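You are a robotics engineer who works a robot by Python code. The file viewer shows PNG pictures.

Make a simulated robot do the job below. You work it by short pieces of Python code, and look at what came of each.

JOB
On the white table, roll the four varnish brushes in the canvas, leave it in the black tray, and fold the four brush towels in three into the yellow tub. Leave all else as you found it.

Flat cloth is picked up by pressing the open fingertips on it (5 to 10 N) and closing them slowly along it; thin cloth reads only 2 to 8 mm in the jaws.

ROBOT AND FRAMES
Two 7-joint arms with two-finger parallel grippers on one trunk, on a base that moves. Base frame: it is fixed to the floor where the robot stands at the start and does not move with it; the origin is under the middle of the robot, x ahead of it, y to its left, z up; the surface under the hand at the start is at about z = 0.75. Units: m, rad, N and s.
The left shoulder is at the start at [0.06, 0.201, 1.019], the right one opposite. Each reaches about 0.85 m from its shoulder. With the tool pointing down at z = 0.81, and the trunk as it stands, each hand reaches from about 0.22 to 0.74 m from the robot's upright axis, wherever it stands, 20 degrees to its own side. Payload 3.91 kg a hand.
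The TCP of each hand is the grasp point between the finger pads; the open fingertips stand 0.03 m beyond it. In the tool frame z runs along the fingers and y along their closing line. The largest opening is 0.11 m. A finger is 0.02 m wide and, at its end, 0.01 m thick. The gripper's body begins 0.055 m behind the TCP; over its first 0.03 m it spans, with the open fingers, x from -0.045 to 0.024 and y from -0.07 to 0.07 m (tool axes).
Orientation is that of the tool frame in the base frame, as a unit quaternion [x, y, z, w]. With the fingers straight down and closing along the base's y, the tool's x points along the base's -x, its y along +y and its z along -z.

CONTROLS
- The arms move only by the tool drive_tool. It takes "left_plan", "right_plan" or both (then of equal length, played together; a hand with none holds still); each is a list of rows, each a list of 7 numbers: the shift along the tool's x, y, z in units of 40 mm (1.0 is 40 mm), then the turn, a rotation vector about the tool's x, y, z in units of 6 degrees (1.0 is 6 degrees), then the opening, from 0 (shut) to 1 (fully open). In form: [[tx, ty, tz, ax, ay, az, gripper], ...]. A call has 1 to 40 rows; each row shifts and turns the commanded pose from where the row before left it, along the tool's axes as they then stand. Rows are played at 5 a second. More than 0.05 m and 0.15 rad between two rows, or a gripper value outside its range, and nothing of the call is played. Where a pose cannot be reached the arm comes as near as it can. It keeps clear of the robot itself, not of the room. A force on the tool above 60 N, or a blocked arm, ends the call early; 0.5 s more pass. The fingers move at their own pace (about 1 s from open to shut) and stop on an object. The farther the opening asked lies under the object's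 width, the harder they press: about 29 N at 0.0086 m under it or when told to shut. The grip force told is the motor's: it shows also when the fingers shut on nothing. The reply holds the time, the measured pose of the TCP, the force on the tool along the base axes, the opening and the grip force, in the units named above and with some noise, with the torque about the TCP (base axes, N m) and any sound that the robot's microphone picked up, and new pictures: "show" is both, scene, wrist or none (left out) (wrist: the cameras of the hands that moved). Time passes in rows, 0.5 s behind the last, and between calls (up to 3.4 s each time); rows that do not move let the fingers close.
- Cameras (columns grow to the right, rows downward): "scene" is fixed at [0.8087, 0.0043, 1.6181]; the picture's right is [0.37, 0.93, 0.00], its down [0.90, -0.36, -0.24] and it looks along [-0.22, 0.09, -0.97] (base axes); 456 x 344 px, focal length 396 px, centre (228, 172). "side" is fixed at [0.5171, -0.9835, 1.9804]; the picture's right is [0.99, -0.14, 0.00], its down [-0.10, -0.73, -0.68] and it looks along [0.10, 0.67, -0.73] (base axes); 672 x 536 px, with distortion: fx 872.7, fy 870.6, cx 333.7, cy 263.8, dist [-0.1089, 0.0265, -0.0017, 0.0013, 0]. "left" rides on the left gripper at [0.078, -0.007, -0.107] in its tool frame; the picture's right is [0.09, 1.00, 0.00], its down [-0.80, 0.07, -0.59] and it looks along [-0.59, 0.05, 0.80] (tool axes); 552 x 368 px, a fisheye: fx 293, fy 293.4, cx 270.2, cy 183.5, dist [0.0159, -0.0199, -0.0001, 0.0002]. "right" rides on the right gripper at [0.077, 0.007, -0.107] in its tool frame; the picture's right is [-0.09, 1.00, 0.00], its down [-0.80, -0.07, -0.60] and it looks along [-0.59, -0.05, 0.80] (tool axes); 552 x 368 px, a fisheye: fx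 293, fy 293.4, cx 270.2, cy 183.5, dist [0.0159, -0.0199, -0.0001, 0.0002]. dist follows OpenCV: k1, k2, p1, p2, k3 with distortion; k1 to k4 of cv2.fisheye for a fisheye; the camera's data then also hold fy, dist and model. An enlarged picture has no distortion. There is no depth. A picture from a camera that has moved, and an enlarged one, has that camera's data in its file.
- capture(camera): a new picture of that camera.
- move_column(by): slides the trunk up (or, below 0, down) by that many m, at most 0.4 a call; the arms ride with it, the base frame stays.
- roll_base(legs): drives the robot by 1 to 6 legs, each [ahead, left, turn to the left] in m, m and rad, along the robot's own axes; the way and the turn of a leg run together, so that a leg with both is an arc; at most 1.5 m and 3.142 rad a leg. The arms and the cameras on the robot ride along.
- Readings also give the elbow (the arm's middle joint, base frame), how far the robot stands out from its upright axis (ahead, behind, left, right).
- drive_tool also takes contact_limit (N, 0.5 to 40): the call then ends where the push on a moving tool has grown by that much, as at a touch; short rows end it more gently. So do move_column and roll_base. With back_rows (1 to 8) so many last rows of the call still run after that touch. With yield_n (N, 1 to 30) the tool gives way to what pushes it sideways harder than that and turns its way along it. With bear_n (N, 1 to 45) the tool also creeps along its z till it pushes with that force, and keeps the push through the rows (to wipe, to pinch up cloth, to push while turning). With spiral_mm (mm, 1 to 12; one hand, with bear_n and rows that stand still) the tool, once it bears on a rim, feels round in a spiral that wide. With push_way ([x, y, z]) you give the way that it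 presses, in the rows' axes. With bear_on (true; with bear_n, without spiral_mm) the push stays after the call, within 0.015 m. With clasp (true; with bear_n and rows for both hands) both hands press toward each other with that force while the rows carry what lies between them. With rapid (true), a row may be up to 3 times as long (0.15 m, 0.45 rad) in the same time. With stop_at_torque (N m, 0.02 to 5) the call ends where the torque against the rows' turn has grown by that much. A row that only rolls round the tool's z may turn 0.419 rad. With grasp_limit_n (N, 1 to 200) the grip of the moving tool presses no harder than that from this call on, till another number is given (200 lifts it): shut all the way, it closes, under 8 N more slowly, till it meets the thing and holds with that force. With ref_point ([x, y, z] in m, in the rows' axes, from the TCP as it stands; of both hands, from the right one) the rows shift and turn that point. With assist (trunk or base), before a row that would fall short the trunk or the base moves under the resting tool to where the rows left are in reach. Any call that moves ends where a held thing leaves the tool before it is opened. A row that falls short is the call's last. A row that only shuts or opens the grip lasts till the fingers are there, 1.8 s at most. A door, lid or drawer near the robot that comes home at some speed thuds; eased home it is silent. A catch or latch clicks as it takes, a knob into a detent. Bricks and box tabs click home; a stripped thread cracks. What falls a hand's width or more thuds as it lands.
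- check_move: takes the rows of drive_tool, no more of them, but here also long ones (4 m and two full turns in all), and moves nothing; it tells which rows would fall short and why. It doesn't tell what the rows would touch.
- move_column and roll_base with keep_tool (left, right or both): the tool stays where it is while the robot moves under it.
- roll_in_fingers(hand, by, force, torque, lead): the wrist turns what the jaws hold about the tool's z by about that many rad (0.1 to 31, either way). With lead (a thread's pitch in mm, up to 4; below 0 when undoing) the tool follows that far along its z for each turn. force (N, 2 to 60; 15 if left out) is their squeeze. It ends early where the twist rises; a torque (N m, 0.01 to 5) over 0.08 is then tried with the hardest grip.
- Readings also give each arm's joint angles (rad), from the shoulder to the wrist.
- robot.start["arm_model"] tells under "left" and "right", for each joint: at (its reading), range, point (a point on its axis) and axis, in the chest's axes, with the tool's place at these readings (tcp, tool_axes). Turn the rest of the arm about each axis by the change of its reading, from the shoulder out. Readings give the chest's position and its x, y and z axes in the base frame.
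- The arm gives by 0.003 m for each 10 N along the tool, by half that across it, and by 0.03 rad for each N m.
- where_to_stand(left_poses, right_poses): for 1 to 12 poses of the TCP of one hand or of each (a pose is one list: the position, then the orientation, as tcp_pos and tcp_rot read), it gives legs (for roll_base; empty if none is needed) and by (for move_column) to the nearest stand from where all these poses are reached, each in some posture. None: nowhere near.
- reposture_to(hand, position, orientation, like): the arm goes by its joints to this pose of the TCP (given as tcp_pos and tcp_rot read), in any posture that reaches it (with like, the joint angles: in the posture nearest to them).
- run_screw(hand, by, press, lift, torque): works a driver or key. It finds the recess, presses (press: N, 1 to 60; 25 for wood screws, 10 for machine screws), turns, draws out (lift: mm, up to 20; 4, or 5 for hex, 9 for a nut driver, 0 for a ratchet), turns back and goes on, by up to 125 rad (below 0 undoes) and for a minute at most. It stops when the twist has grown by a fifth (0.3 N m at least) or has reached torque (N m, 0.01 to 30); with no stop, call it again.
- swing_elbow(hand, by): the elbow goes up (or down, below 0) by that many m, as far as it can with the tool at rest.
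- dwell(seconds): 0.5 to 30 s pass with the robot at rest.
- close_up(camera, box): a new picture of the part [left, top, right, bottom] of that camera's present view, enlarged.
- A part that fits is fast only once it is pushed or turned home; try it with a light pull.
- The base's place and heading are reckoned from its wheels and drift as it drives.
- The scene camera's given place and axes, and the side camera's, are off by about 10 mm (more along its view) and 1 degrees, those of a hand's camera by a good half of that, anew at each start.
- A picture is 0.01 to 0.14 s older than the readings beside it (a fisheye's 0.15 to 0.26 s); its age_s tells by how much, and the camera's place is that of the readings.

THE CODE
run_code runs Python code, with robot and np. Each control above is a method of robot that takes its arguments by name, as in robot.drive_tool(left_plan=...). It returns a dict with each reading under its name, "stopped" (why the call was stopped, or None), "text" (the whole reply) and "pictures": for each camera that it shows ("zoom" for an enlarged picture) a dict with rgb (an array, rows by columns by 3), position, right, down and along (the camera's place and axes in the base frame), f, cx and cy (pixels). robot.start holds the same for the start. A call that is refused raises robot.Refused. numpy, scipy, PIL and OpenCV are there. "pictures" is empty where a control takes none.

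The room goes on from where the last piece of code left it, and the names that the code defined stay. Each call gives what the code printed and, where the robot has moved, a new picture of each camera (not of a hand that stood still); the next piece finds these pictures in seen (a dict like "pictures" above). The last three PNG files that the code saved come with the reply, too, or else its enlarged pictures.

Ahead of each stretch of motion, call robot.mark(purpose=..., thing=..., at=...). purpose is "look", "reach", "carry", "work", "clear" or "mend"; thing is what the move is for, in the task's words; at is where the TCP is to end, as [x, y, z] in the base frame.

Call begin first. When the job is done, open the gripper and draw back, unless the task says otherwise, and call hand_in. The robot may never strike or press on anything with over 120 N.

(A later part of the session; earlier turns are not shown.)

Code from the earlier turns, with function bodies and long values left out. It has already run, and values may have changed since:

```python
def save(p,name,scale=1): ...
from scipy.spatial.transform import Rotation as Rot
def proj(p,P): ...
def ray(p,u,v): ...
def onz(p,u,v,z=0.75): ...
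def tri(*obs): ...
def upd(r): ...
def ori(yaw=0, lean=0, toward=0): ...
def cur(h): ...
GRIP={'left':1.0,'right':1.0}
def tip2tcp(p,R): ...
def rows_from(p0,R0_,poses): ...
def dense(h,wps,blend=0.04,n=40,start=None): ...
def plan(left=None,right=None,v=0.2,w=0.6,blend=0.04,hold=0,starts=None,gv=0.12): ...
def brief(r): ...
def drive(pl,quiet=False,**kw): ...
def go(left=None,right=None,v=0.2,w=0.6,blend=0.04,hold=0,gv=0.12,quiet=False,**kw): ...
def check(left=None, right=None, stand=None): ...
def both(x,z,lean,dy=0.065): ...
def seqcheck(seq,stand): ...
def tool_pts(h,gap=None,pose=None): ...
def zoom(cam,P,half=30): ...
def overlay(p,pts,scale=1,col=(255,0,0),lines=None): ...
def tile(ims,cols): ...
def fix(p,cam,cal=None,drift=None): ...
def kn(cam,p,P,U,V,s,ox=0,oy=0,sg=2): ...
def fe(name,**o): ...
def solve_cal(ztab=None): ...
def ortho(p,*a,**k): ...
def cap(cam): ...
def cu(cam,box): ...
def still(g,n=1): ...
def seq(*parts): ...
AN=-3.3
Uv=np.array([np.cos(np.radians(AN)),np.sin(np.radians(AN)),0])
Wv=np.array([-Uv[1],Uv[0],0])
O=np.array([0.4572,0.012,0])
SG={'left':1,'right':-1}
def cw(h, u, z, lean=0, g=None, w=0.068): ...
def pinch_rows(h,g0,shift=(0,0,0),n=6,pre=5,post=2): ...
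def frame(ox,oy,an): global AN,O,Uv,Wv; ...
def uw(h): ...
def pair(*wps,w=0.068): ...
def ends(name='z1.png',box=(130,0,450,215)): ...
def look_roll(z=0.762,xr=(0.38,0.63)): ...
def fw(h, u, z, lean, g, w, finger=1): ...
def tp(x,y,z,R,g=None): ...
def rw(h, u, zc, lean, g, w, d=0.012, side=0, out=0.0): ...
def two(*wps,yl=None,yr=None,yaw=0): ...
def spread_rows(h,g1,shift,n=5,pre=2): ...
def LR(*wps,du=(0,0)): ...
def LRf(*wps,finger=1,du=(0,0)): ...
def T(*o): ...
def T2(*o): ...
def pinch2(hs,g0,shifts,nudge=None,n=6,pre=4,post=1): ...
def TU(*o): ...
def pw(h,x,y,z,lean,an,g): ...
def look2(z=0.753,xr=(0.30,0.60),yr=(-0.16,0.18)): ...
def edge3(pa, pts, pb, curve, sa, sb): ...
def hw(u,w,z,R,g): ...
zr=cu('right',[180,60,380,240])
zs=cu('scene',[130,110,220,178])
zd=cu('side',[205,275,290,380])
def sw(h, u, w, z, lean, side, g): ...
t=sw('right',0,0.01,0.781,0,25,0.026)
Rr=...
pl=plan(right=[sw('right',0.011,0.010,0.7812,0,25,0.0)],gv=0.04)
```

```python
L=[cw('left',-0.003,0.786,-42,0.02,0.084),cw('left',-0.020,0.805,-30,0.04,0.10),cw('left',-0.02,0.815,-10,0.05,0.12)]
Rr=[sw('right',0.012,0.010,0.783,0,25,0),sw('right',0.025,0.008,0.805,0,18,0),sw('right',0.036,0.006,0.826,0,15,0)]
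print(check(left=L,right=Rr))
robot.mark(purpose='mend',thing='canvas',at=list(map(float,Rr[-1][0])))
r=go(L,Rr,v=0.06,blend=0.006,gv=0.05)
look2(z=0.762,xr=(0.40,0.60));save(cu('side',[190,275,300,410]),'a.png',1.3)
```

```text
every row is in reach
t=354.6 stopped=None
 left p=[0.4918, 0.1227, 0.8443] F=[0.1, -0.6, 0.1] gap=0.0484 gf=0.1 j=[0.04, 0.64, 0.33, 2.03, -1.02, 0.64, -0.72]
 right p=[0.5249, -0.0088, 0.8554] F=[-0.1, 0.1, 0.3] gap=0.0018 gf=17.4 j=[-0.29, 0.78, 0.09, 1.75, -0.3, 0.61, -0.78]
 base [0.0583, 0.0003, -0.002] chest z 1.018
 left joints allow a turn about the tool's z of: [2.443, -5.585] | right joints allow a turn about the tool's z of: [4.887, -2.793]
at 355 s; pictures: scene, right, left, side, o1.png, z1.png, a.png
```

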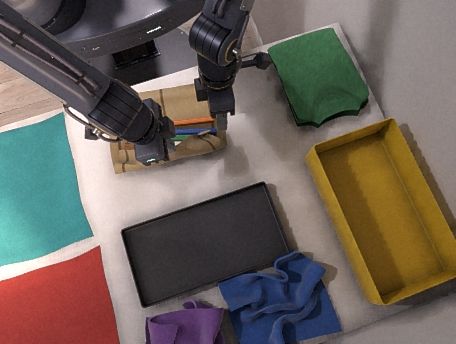

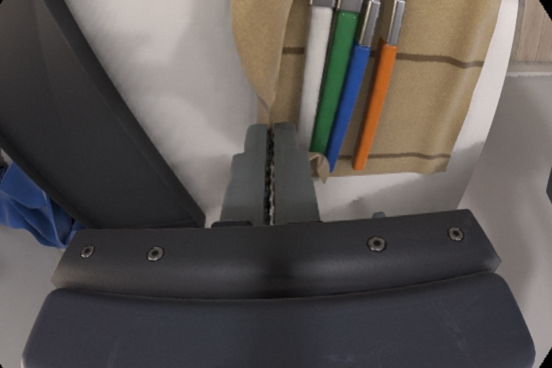

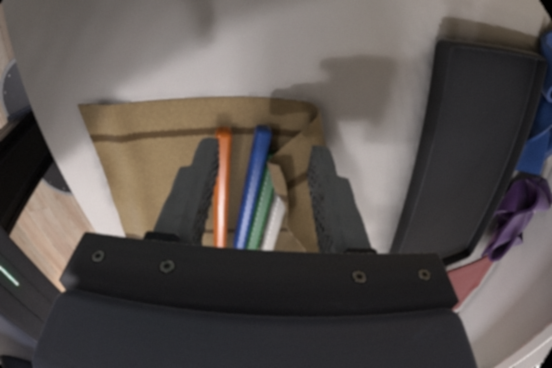

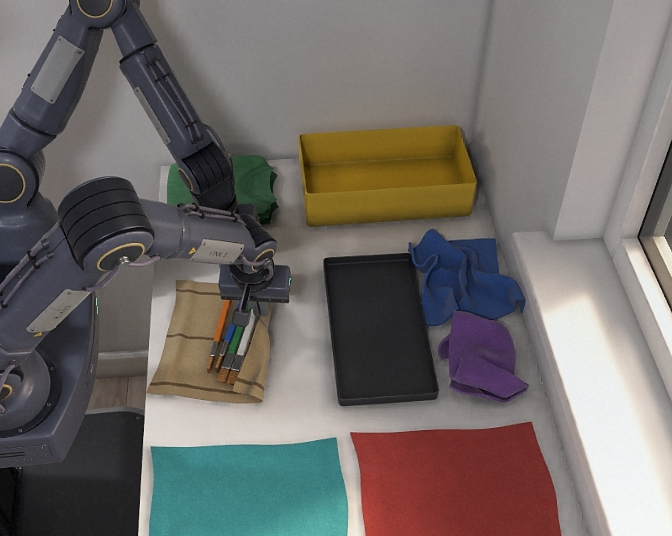

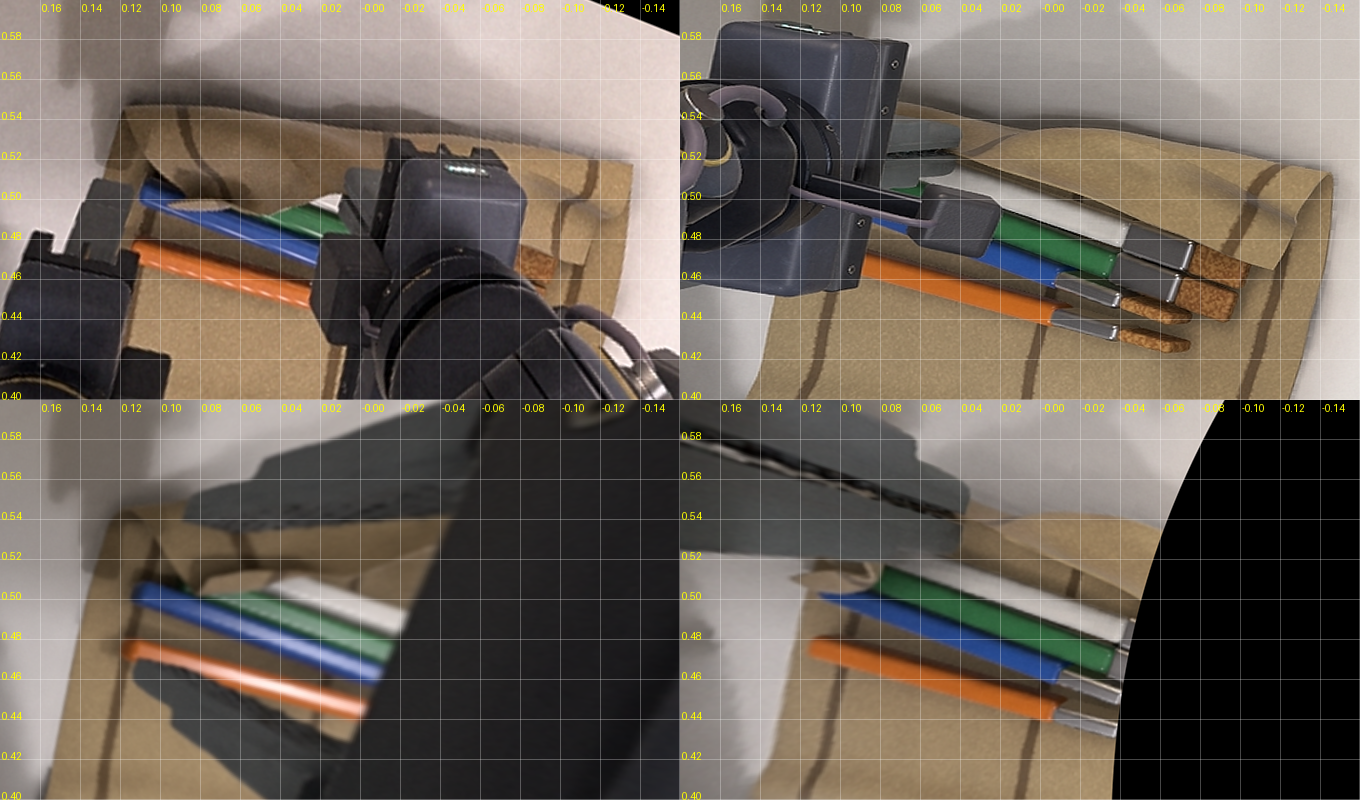

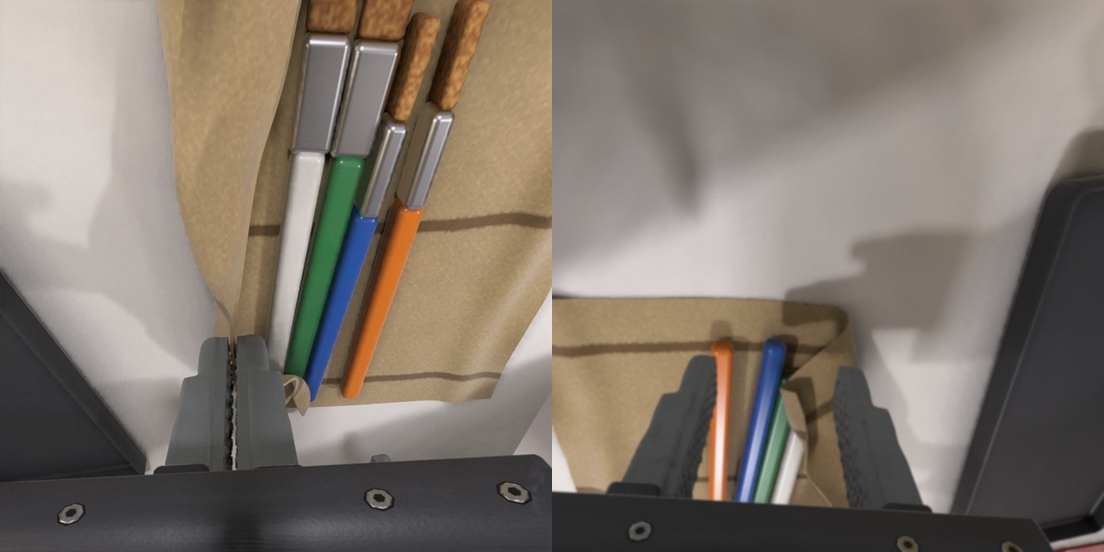

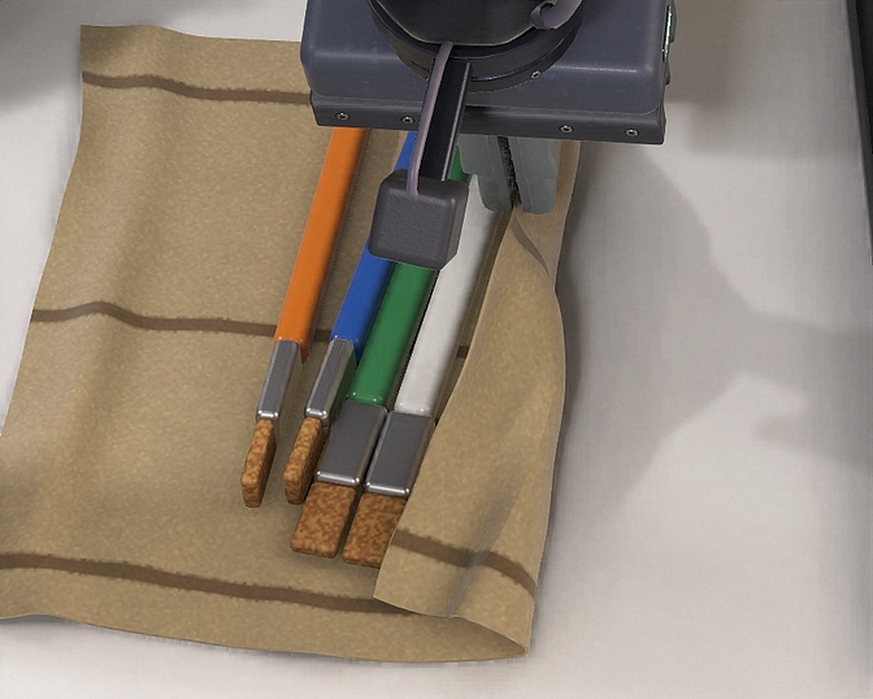

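```python
L=[sw('left',-0.016,0.095,0.805,-4,6,0.07),sw('left',-0.013,0.064,0.785,0,12,0.084)]
Rr=[sw('right',0.075,0.006,0.812,18,15,0),sw('right',0.102,0.006,0.770,35,15,0)]
print(check(left=L,right=Rr))
robot.mark(purpose='mend',thing='canvas',at=list(map(float,Rr[-1][0])))
r=go(L,Rr,v=0.08,blend=0.02,gv=0.05)
look2(z=0.760,xr=(0.40,0.64))
```

```text
every row is in reach
t=356.8 stopped=None
 left p=[0.4926, 0.0717, 0.8145] F=[0.4, -0.3, 0.0] gap=0.0824 gf=0.0 j=[0.14, 0.84, 0.47, 1.86, -0.77, 0.73, -0.94]
 right p=[0.6078, -0.0255, 0.7929] F=[0.0, 0.2, 0.5] gap=0.0018 gf=17.6 j=[-0.05, 1.38, 0.24, 0.74, -0.12, 1.56, -1.15]
 base [0.0583, 0.0003, -0.002] chest z 1.018
 left joints allow a turn about the tool's z of: [2.269, -5.411] | right joints allow a turn about the tool's z of: [4.538, -2.094]
at 357 s; pictures: scene, right, left, side, o1.png, z1.png
```

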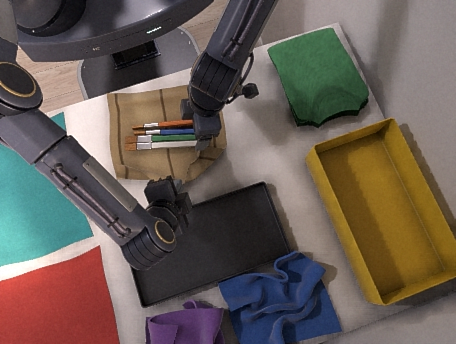

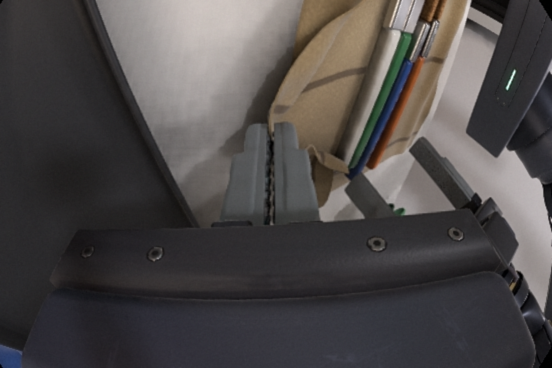

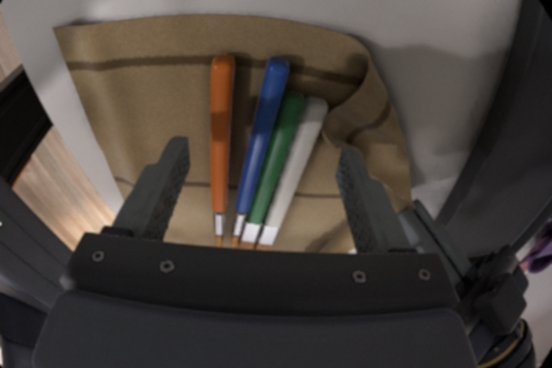

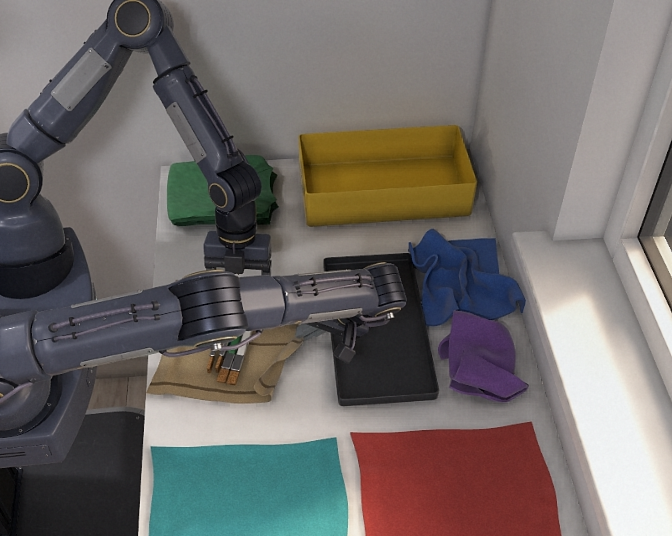

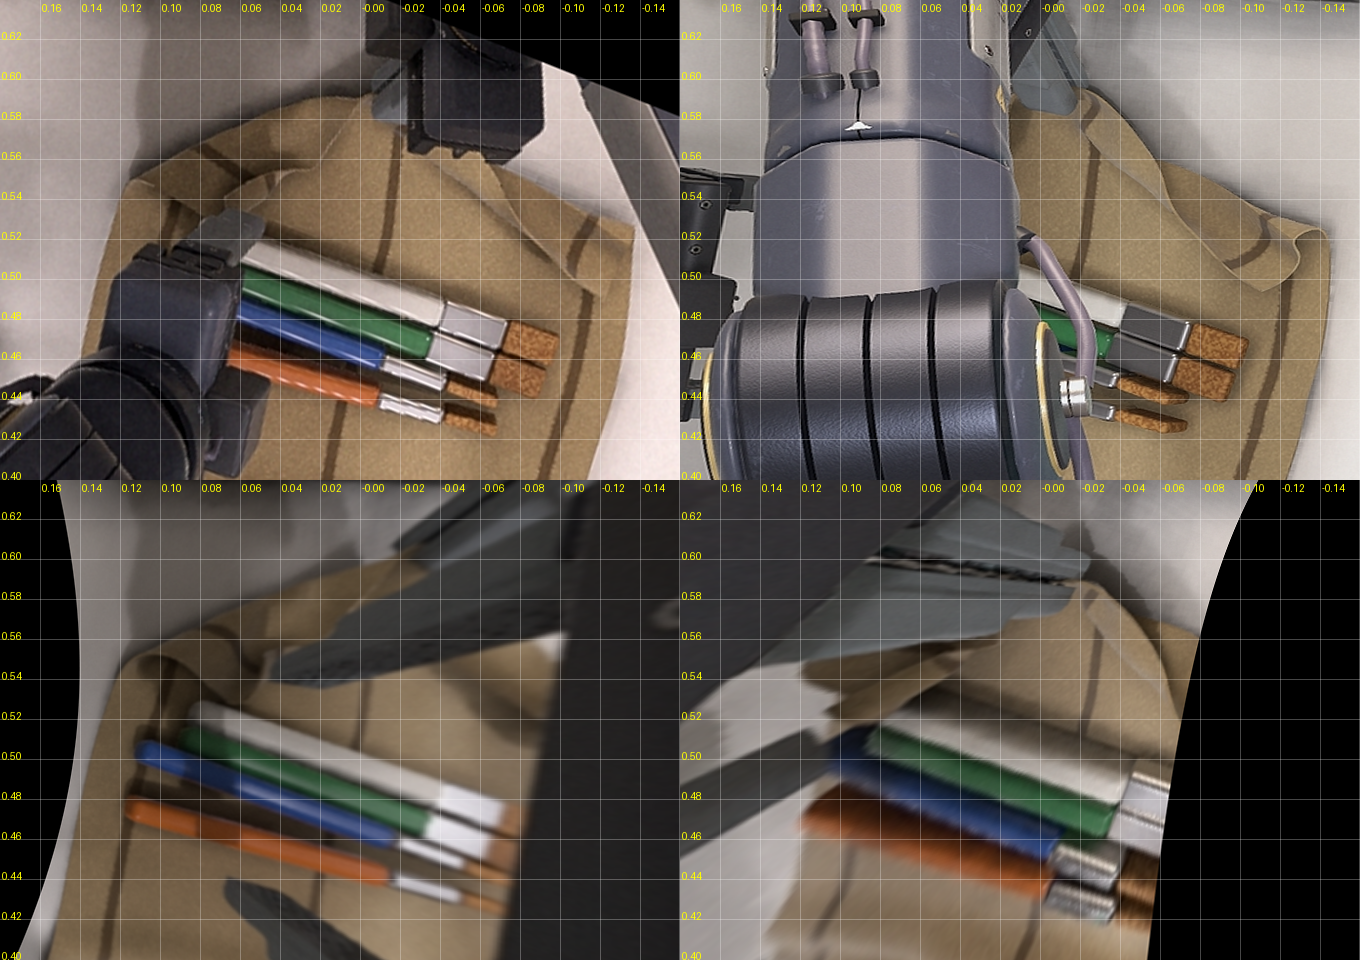

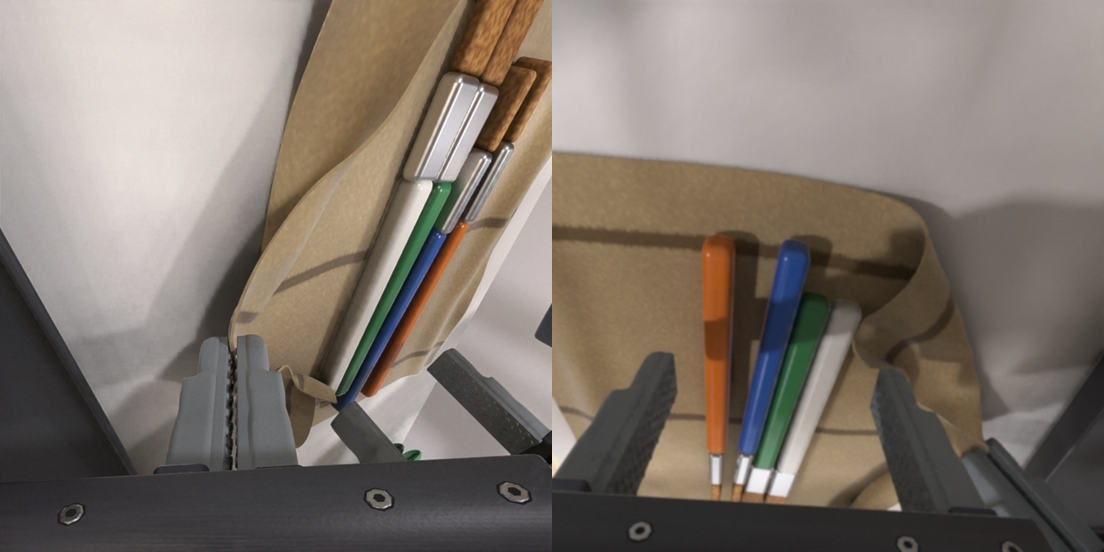

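```python
print(uw('left'),uw('right'),GRIP)
look2(0.76,(0.30,0.68),(-0.2,0.22))
```

```text
[-0.0133  0.0643  0.7851] [0.1022 0.0056 0.7692] {'left': 0.7636363636363637, 'right': 0.0}
at 357 s; pictures: o1.png, z1.png
```

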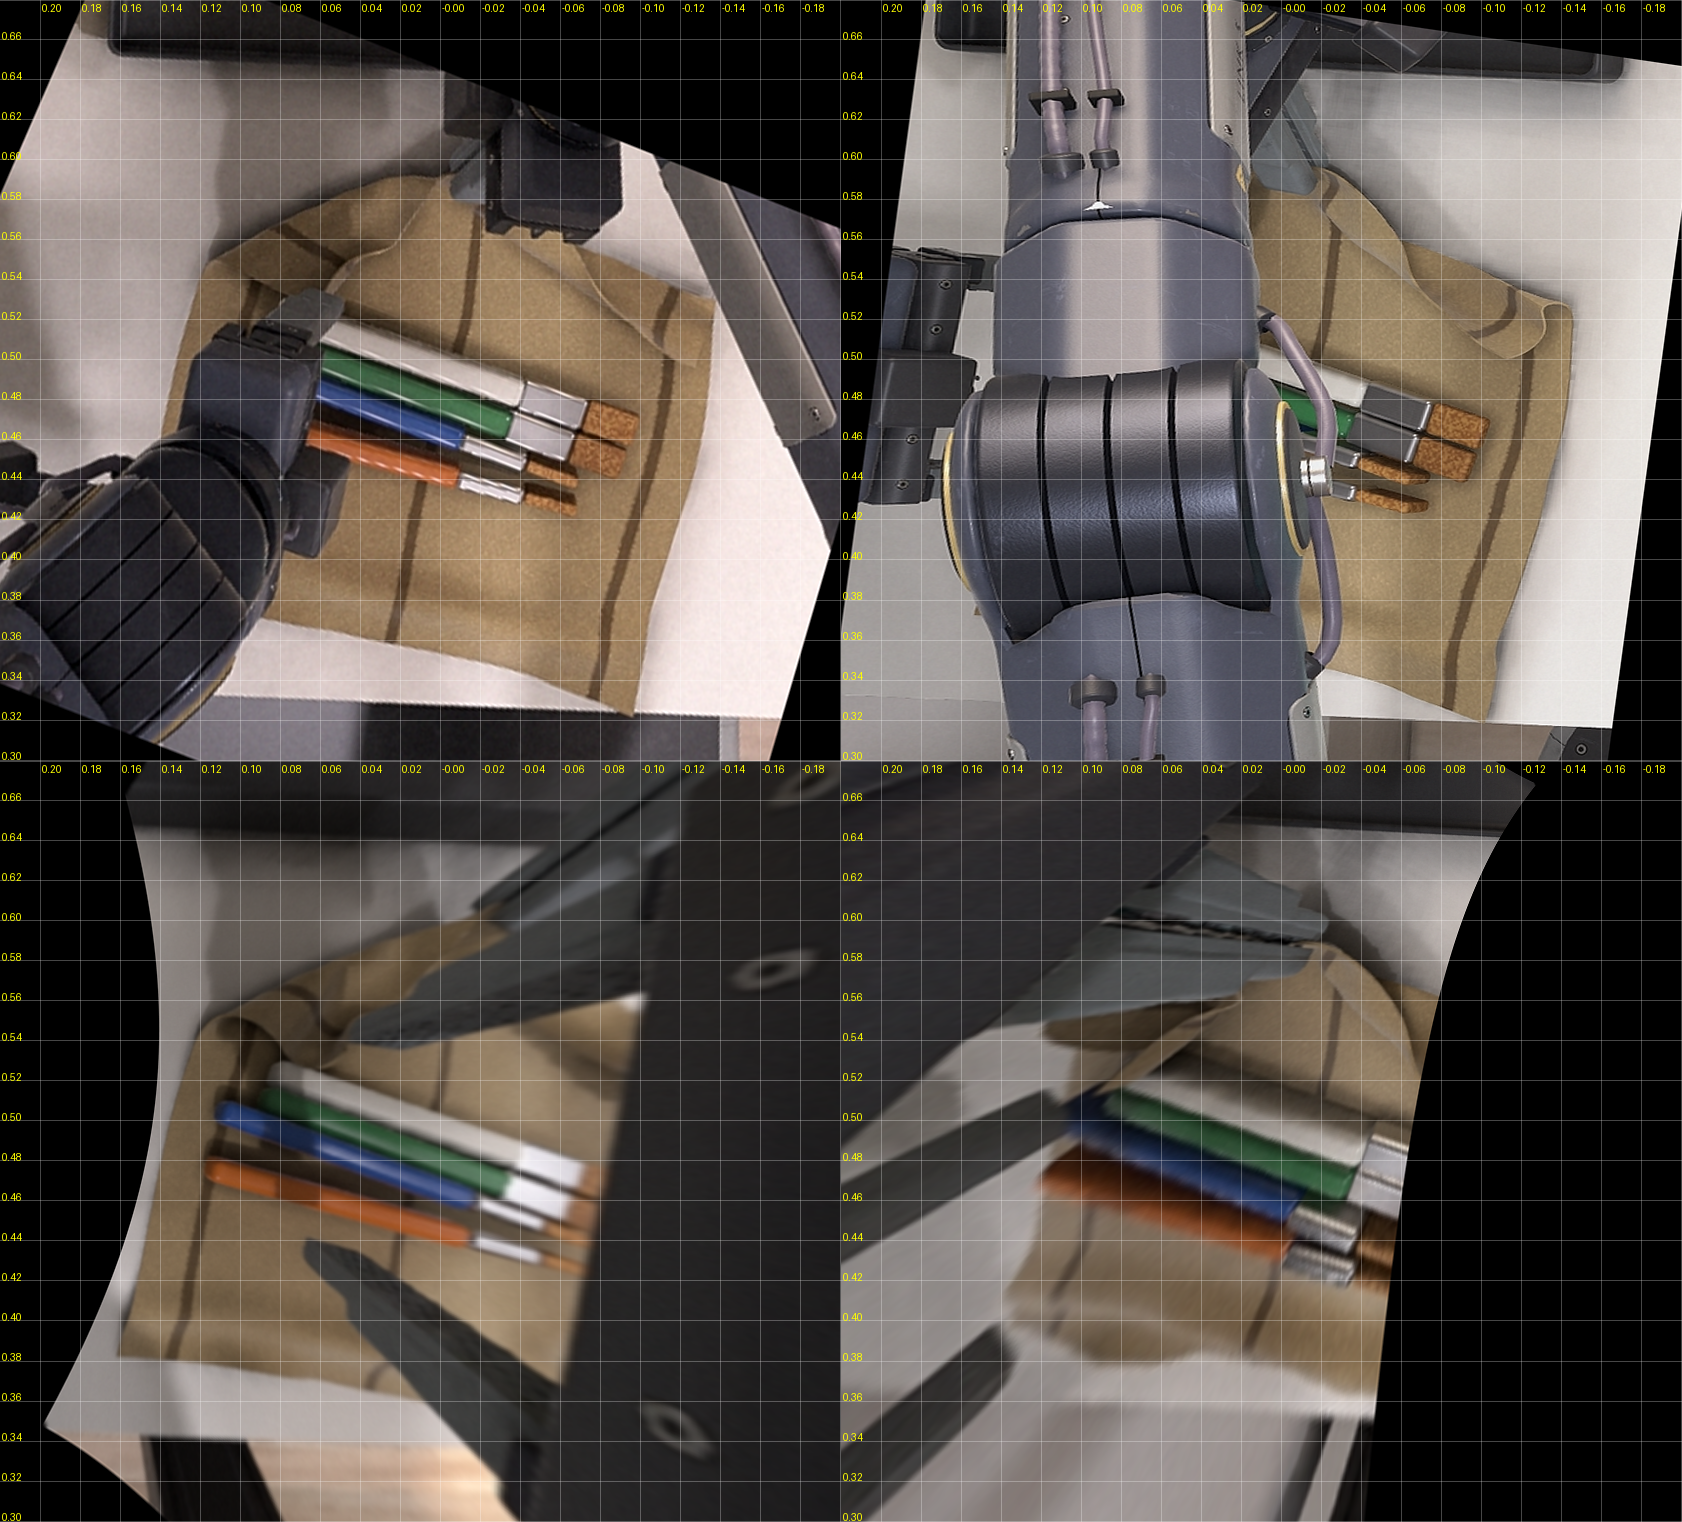

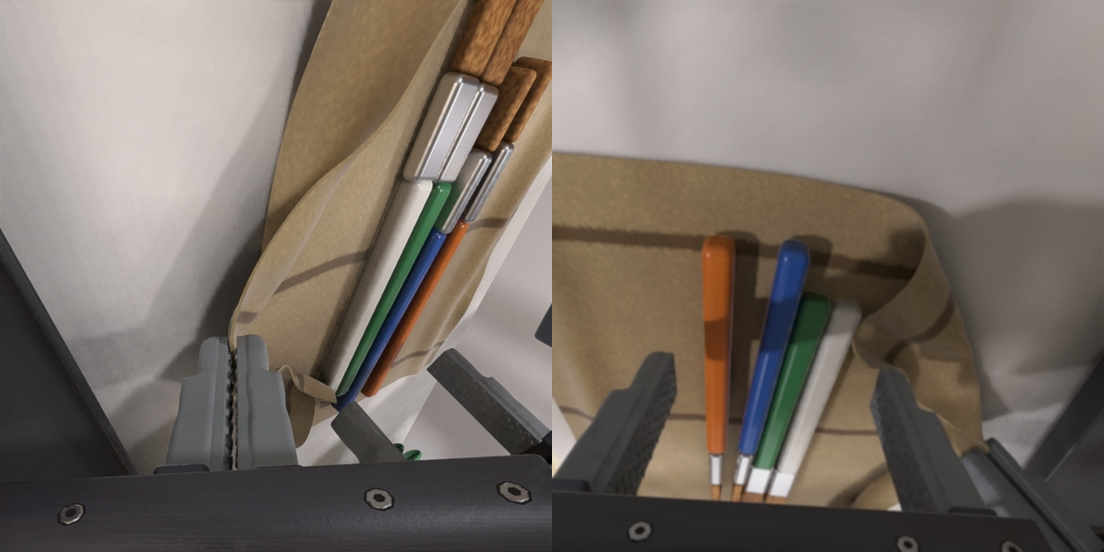

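```python
for w_,side in((0.05,12),(0.045,15),(0.04,18)):
    wp=[sw('left',-0.014,w_,0.778,0,side,0.080),sw('left',-0.014,w_,0.7565,0,side,0.080),sw('left',0.0,w_,0.7565,0,side,0.05),sw('left',0.021,w_,0.7565,0,side,0.049)]
    pl=plan(left=wp,v=0.1)
    r=robot.check_move(**pl);print(w_,side,r['text'][:300])
a=cu('left',[300,100,552,330]);b=cu('scene',[130,85,220,155]);c=cu('right',[180,200,330,330])
save(a,'z1.png',1.2);save(b,'z2.png',1.2);save(c,'z3.png',1.2)
```

```text
0.05 12 every row is in reach
0.045 15 every row is in reach
0.04 18 every row is in reach
at 357 s; pictures: scene, side, z1.png, z2.png, z3.png
```

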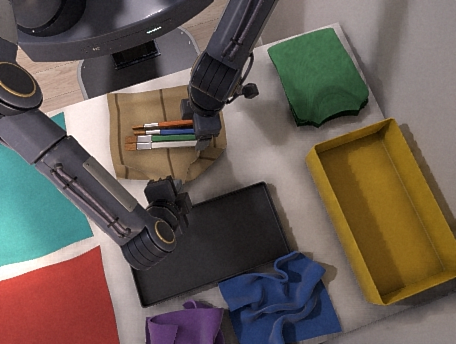

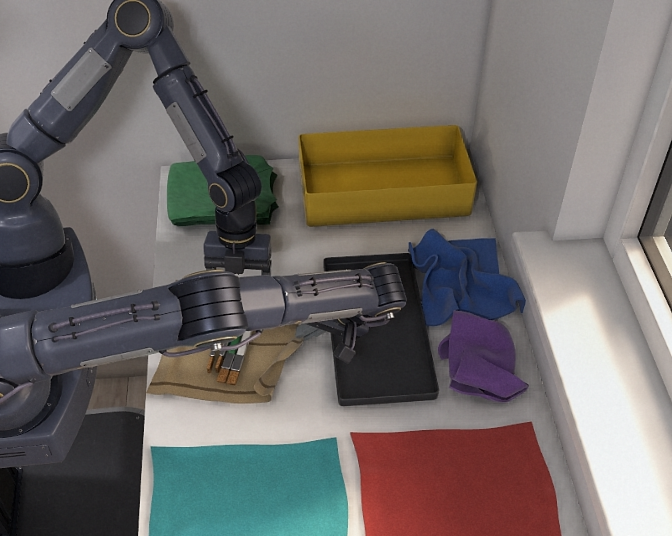

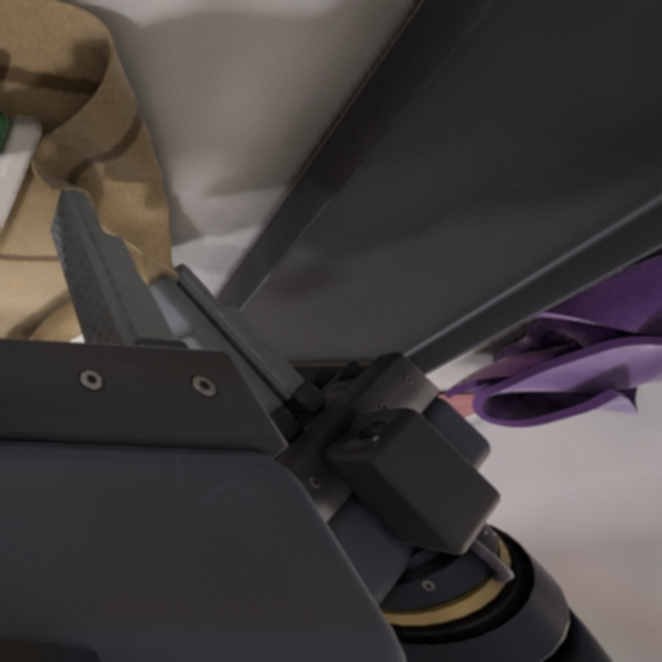

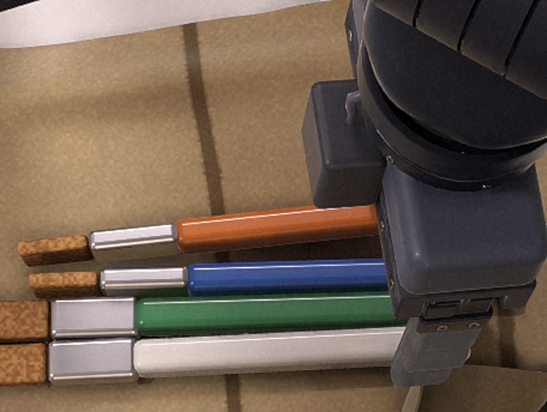

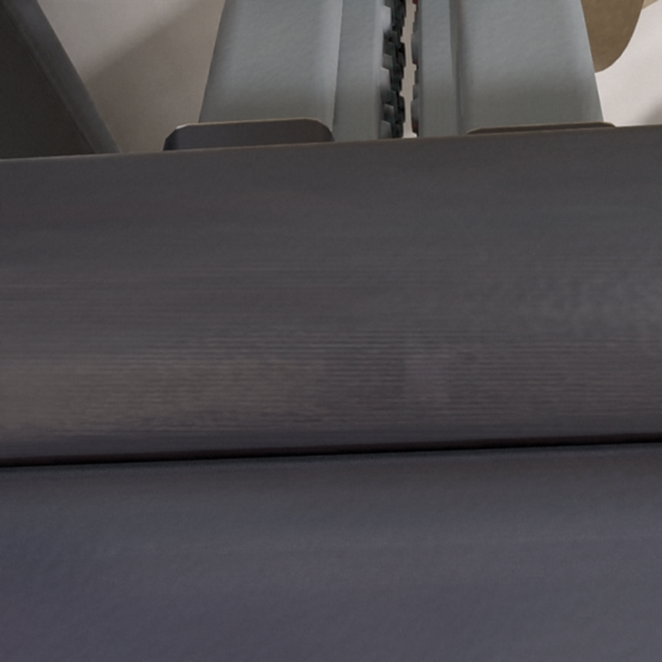

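```python
wp=[sw('left',-0.016,0.040,0.776,0,15,0.080),sw('left',-0.016,0.040,0.7568,0,15,0.080),sw('left',-0.006,0.040,0.7568,0,15,0.051)]
robot.mark(purpose='work',thing='varnish brushes',at=[float(x) for x in wp[-1][0]])
r=go(left=wp,v=[0.08,0.06,0.02],blend=0.006,gv=0.025,hold=1)
print(uw('left'));look2(0.76,(0.32,0.64),(-0.16,0.18))
```

```text
t=360.3 stopped=None
 left p=[0.4947, 0.0481, 0.7857] F=[0.4, -0.2, 0.1] gap=0.0524 gf=6.5 j=[0.13, 0.94, 0.46, 1.82, -0.78, 0.66, -0.93]
 right p=[0.6079, -0.0251, 0.7938] F=[0.0, 0.0, 0.5] gap=0.0018 gf=17.5 j=[-0.05, 1.38, 0.24, 0.75, -0.12, 1.56, -1.15]
 base [0.0583, 0.0003, -0.002] chest z 1.018
 left joints allow a turn about the tool's z of: [2.269, -5.411]
[-0.0065  0.0401  0.7567]
at 360 s; pictures: scene, left, side, o1.png, z1.png
```

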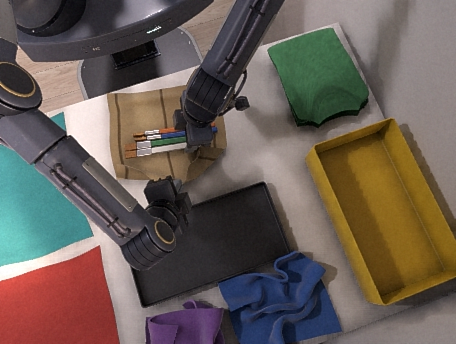

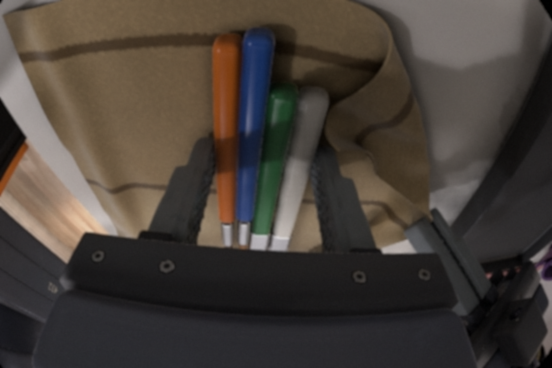

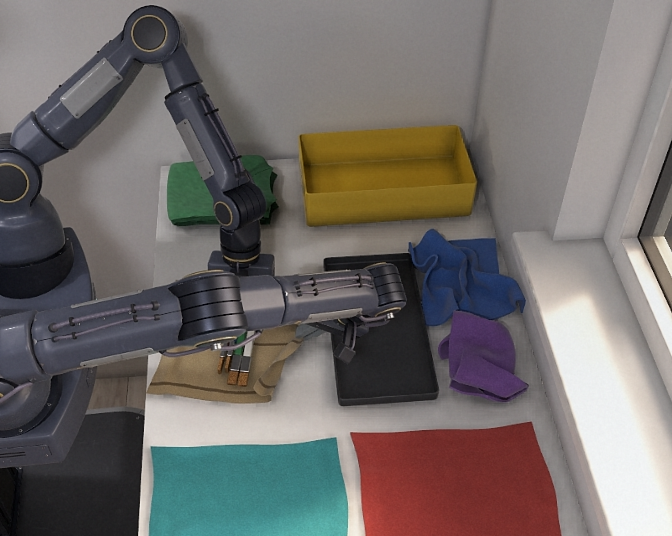

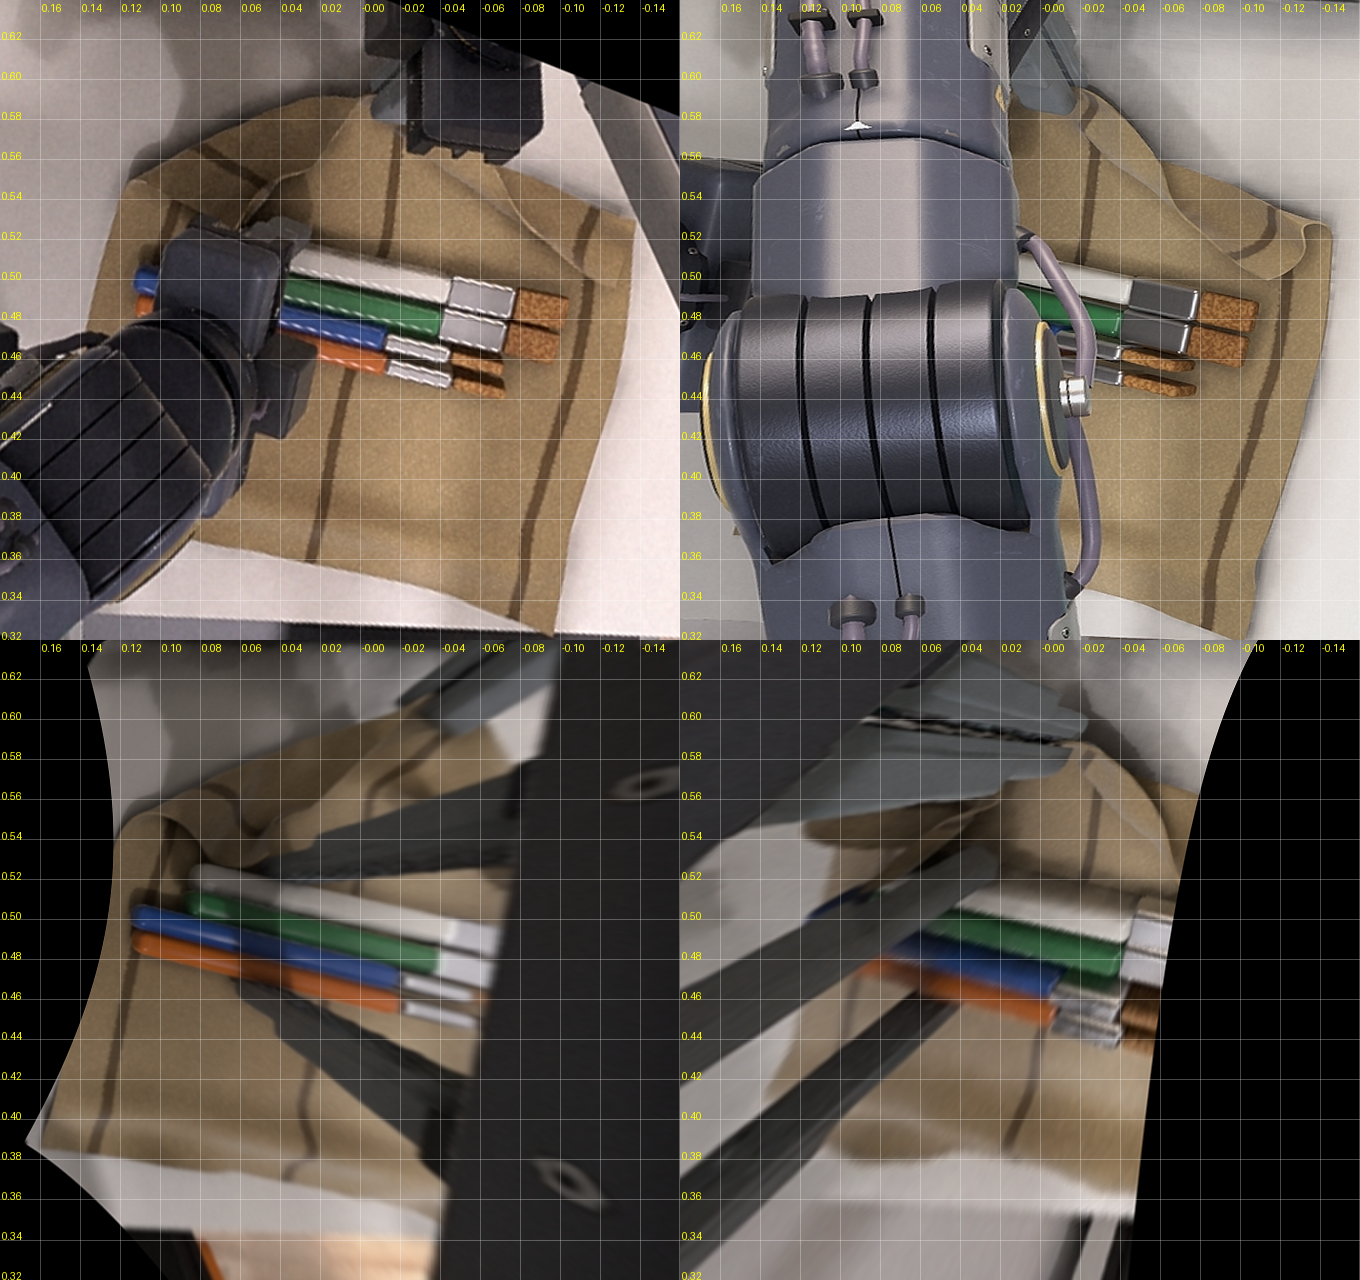

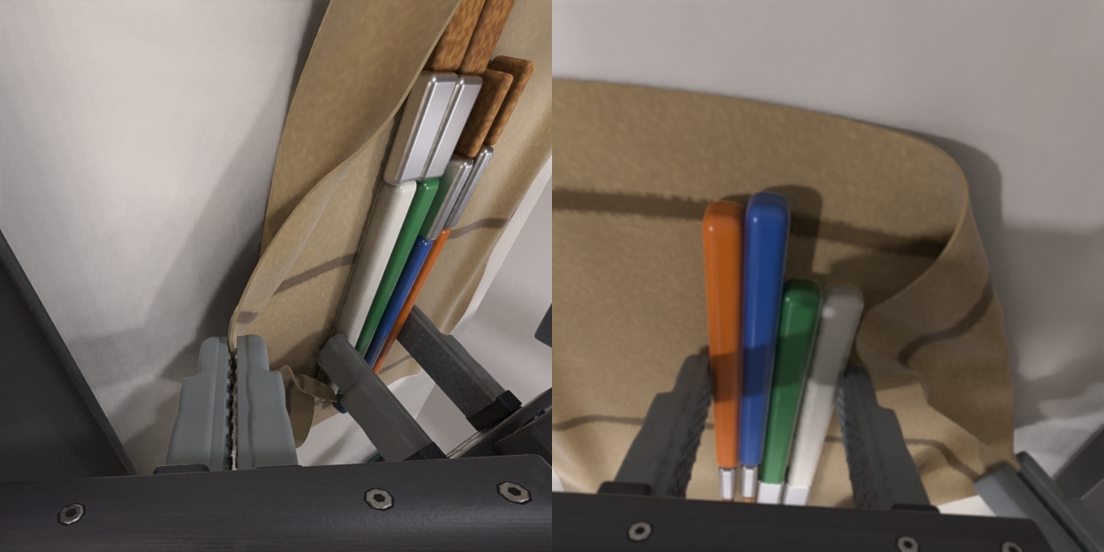

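```python
wp=[sw('left',0.020,0.038,0.7572,0,15,0.051)]
robot.mark(purpose='carry',thing='varnish brushes',at=[float(x) for x in wp[-1][0]])
r=go(left=wp,v=0.03,hold=1)
print(uw('left'));look2(0.76,(0.32,0.64),(-0.16,0.18))
```

```text
t=361.8 stopped=None
 left p=[0.5204, 0.0405, 0.7861] F=[0.6, 0.1, -0.5] gap=0.0524 gf=6.3 j=[0.12, 0.98, 0.47, 1.72, -0.76, 0.71, -0.97]
 right p=[0.608, -0.0251, 0.7937] F=[-0.1, -0.1, 0.5] gap=0.0018 gf=18.0 j=[-0.05, 1.38, 0.24, 0.75, -0.12, 1.56, -1.15]
 base [0.0583, 0.0003, -0.002] chest z 1.018
 left joints allow a turn about the tool's z of: [2.269, -5.411]
[0.0203 0.0379 0.7571]
at 362 s; pictures: scene, left, side, o1.png, z1.png
```

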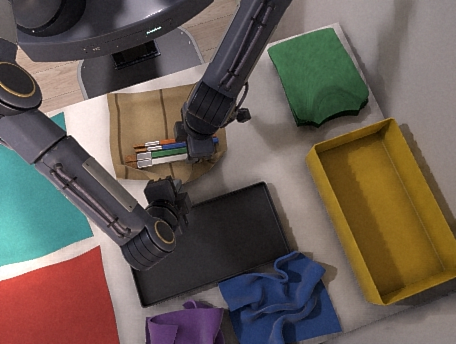

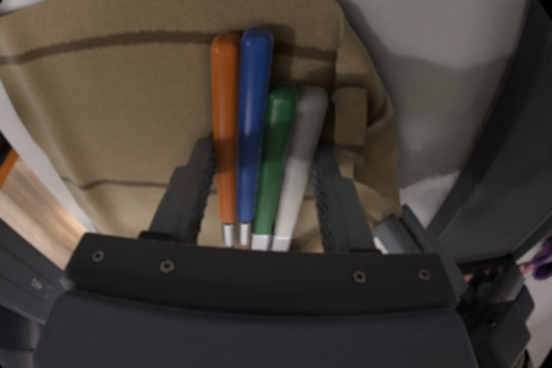

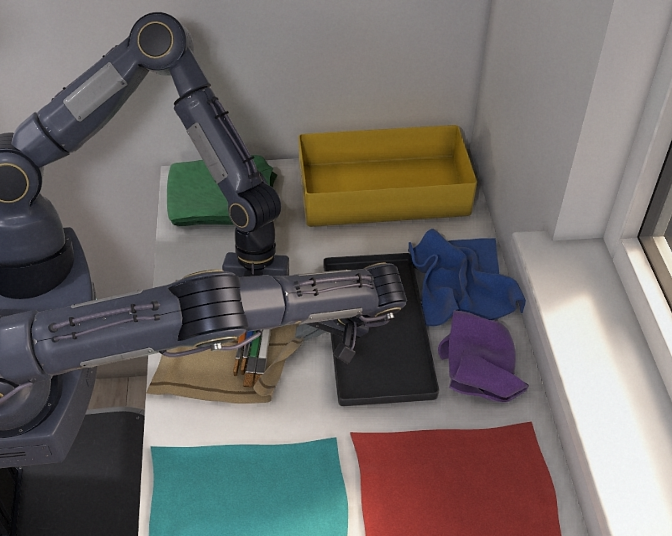

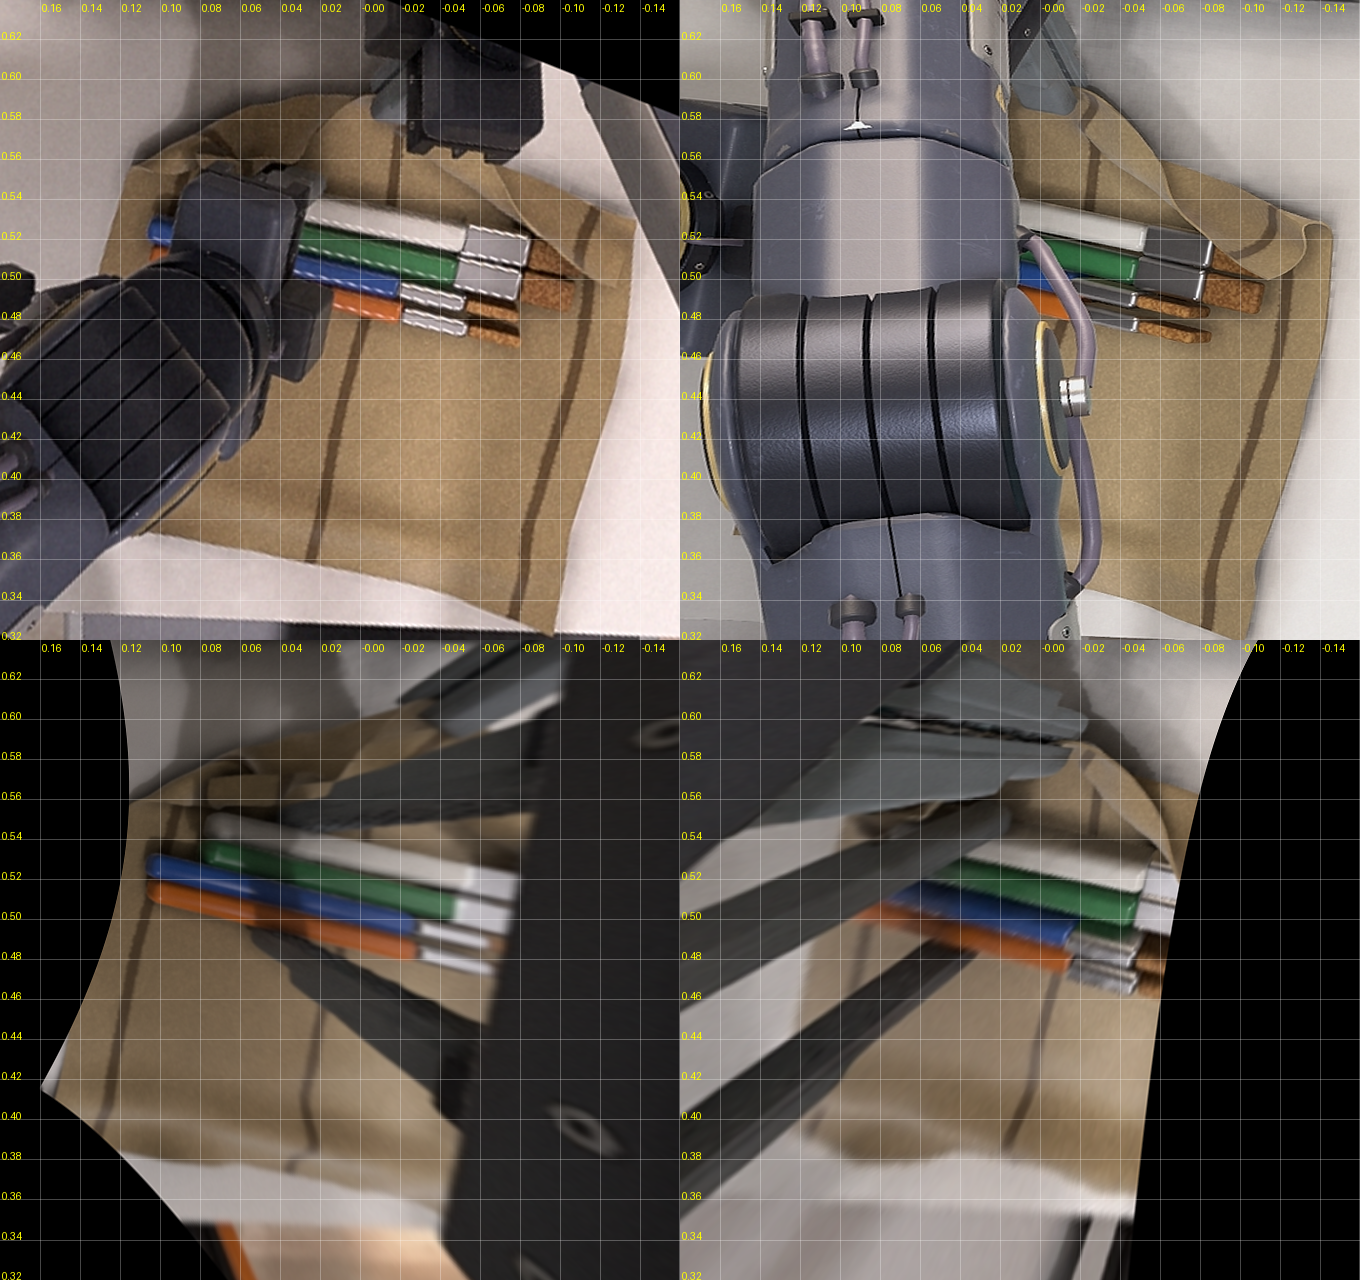

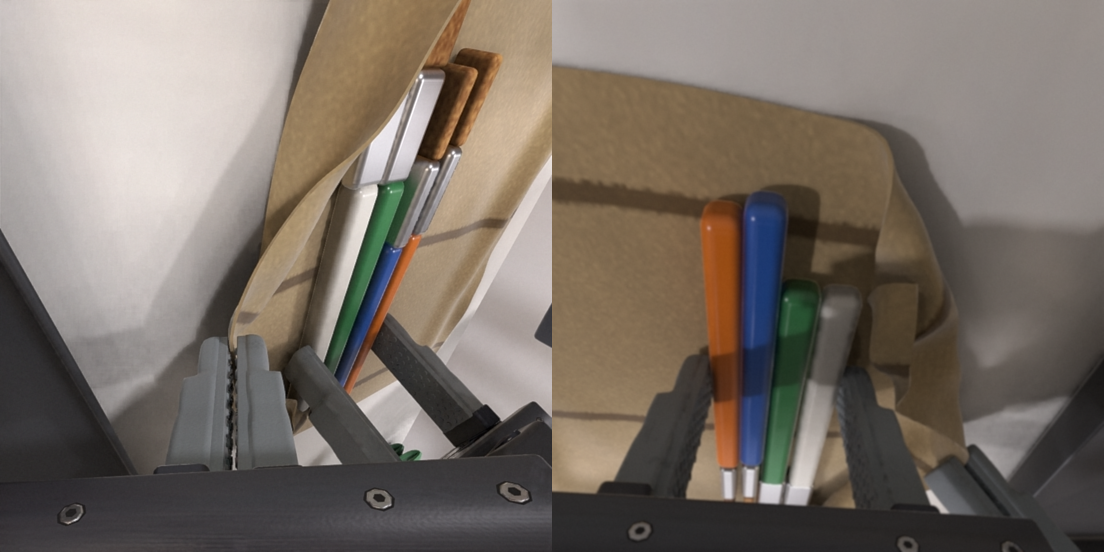

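```python
a=cu('left',[290,20,440,240]);b=cu('scene',[180,130,240,185]);c=cu('right',[300,200,420,320])
save(a,'z1.png',1.3);save(b,'z2.png',1.3);save(cap('right'),'z3.png',2)
```

```text
at 362 s; pictures: z1.png, z2.png, z3.png
```

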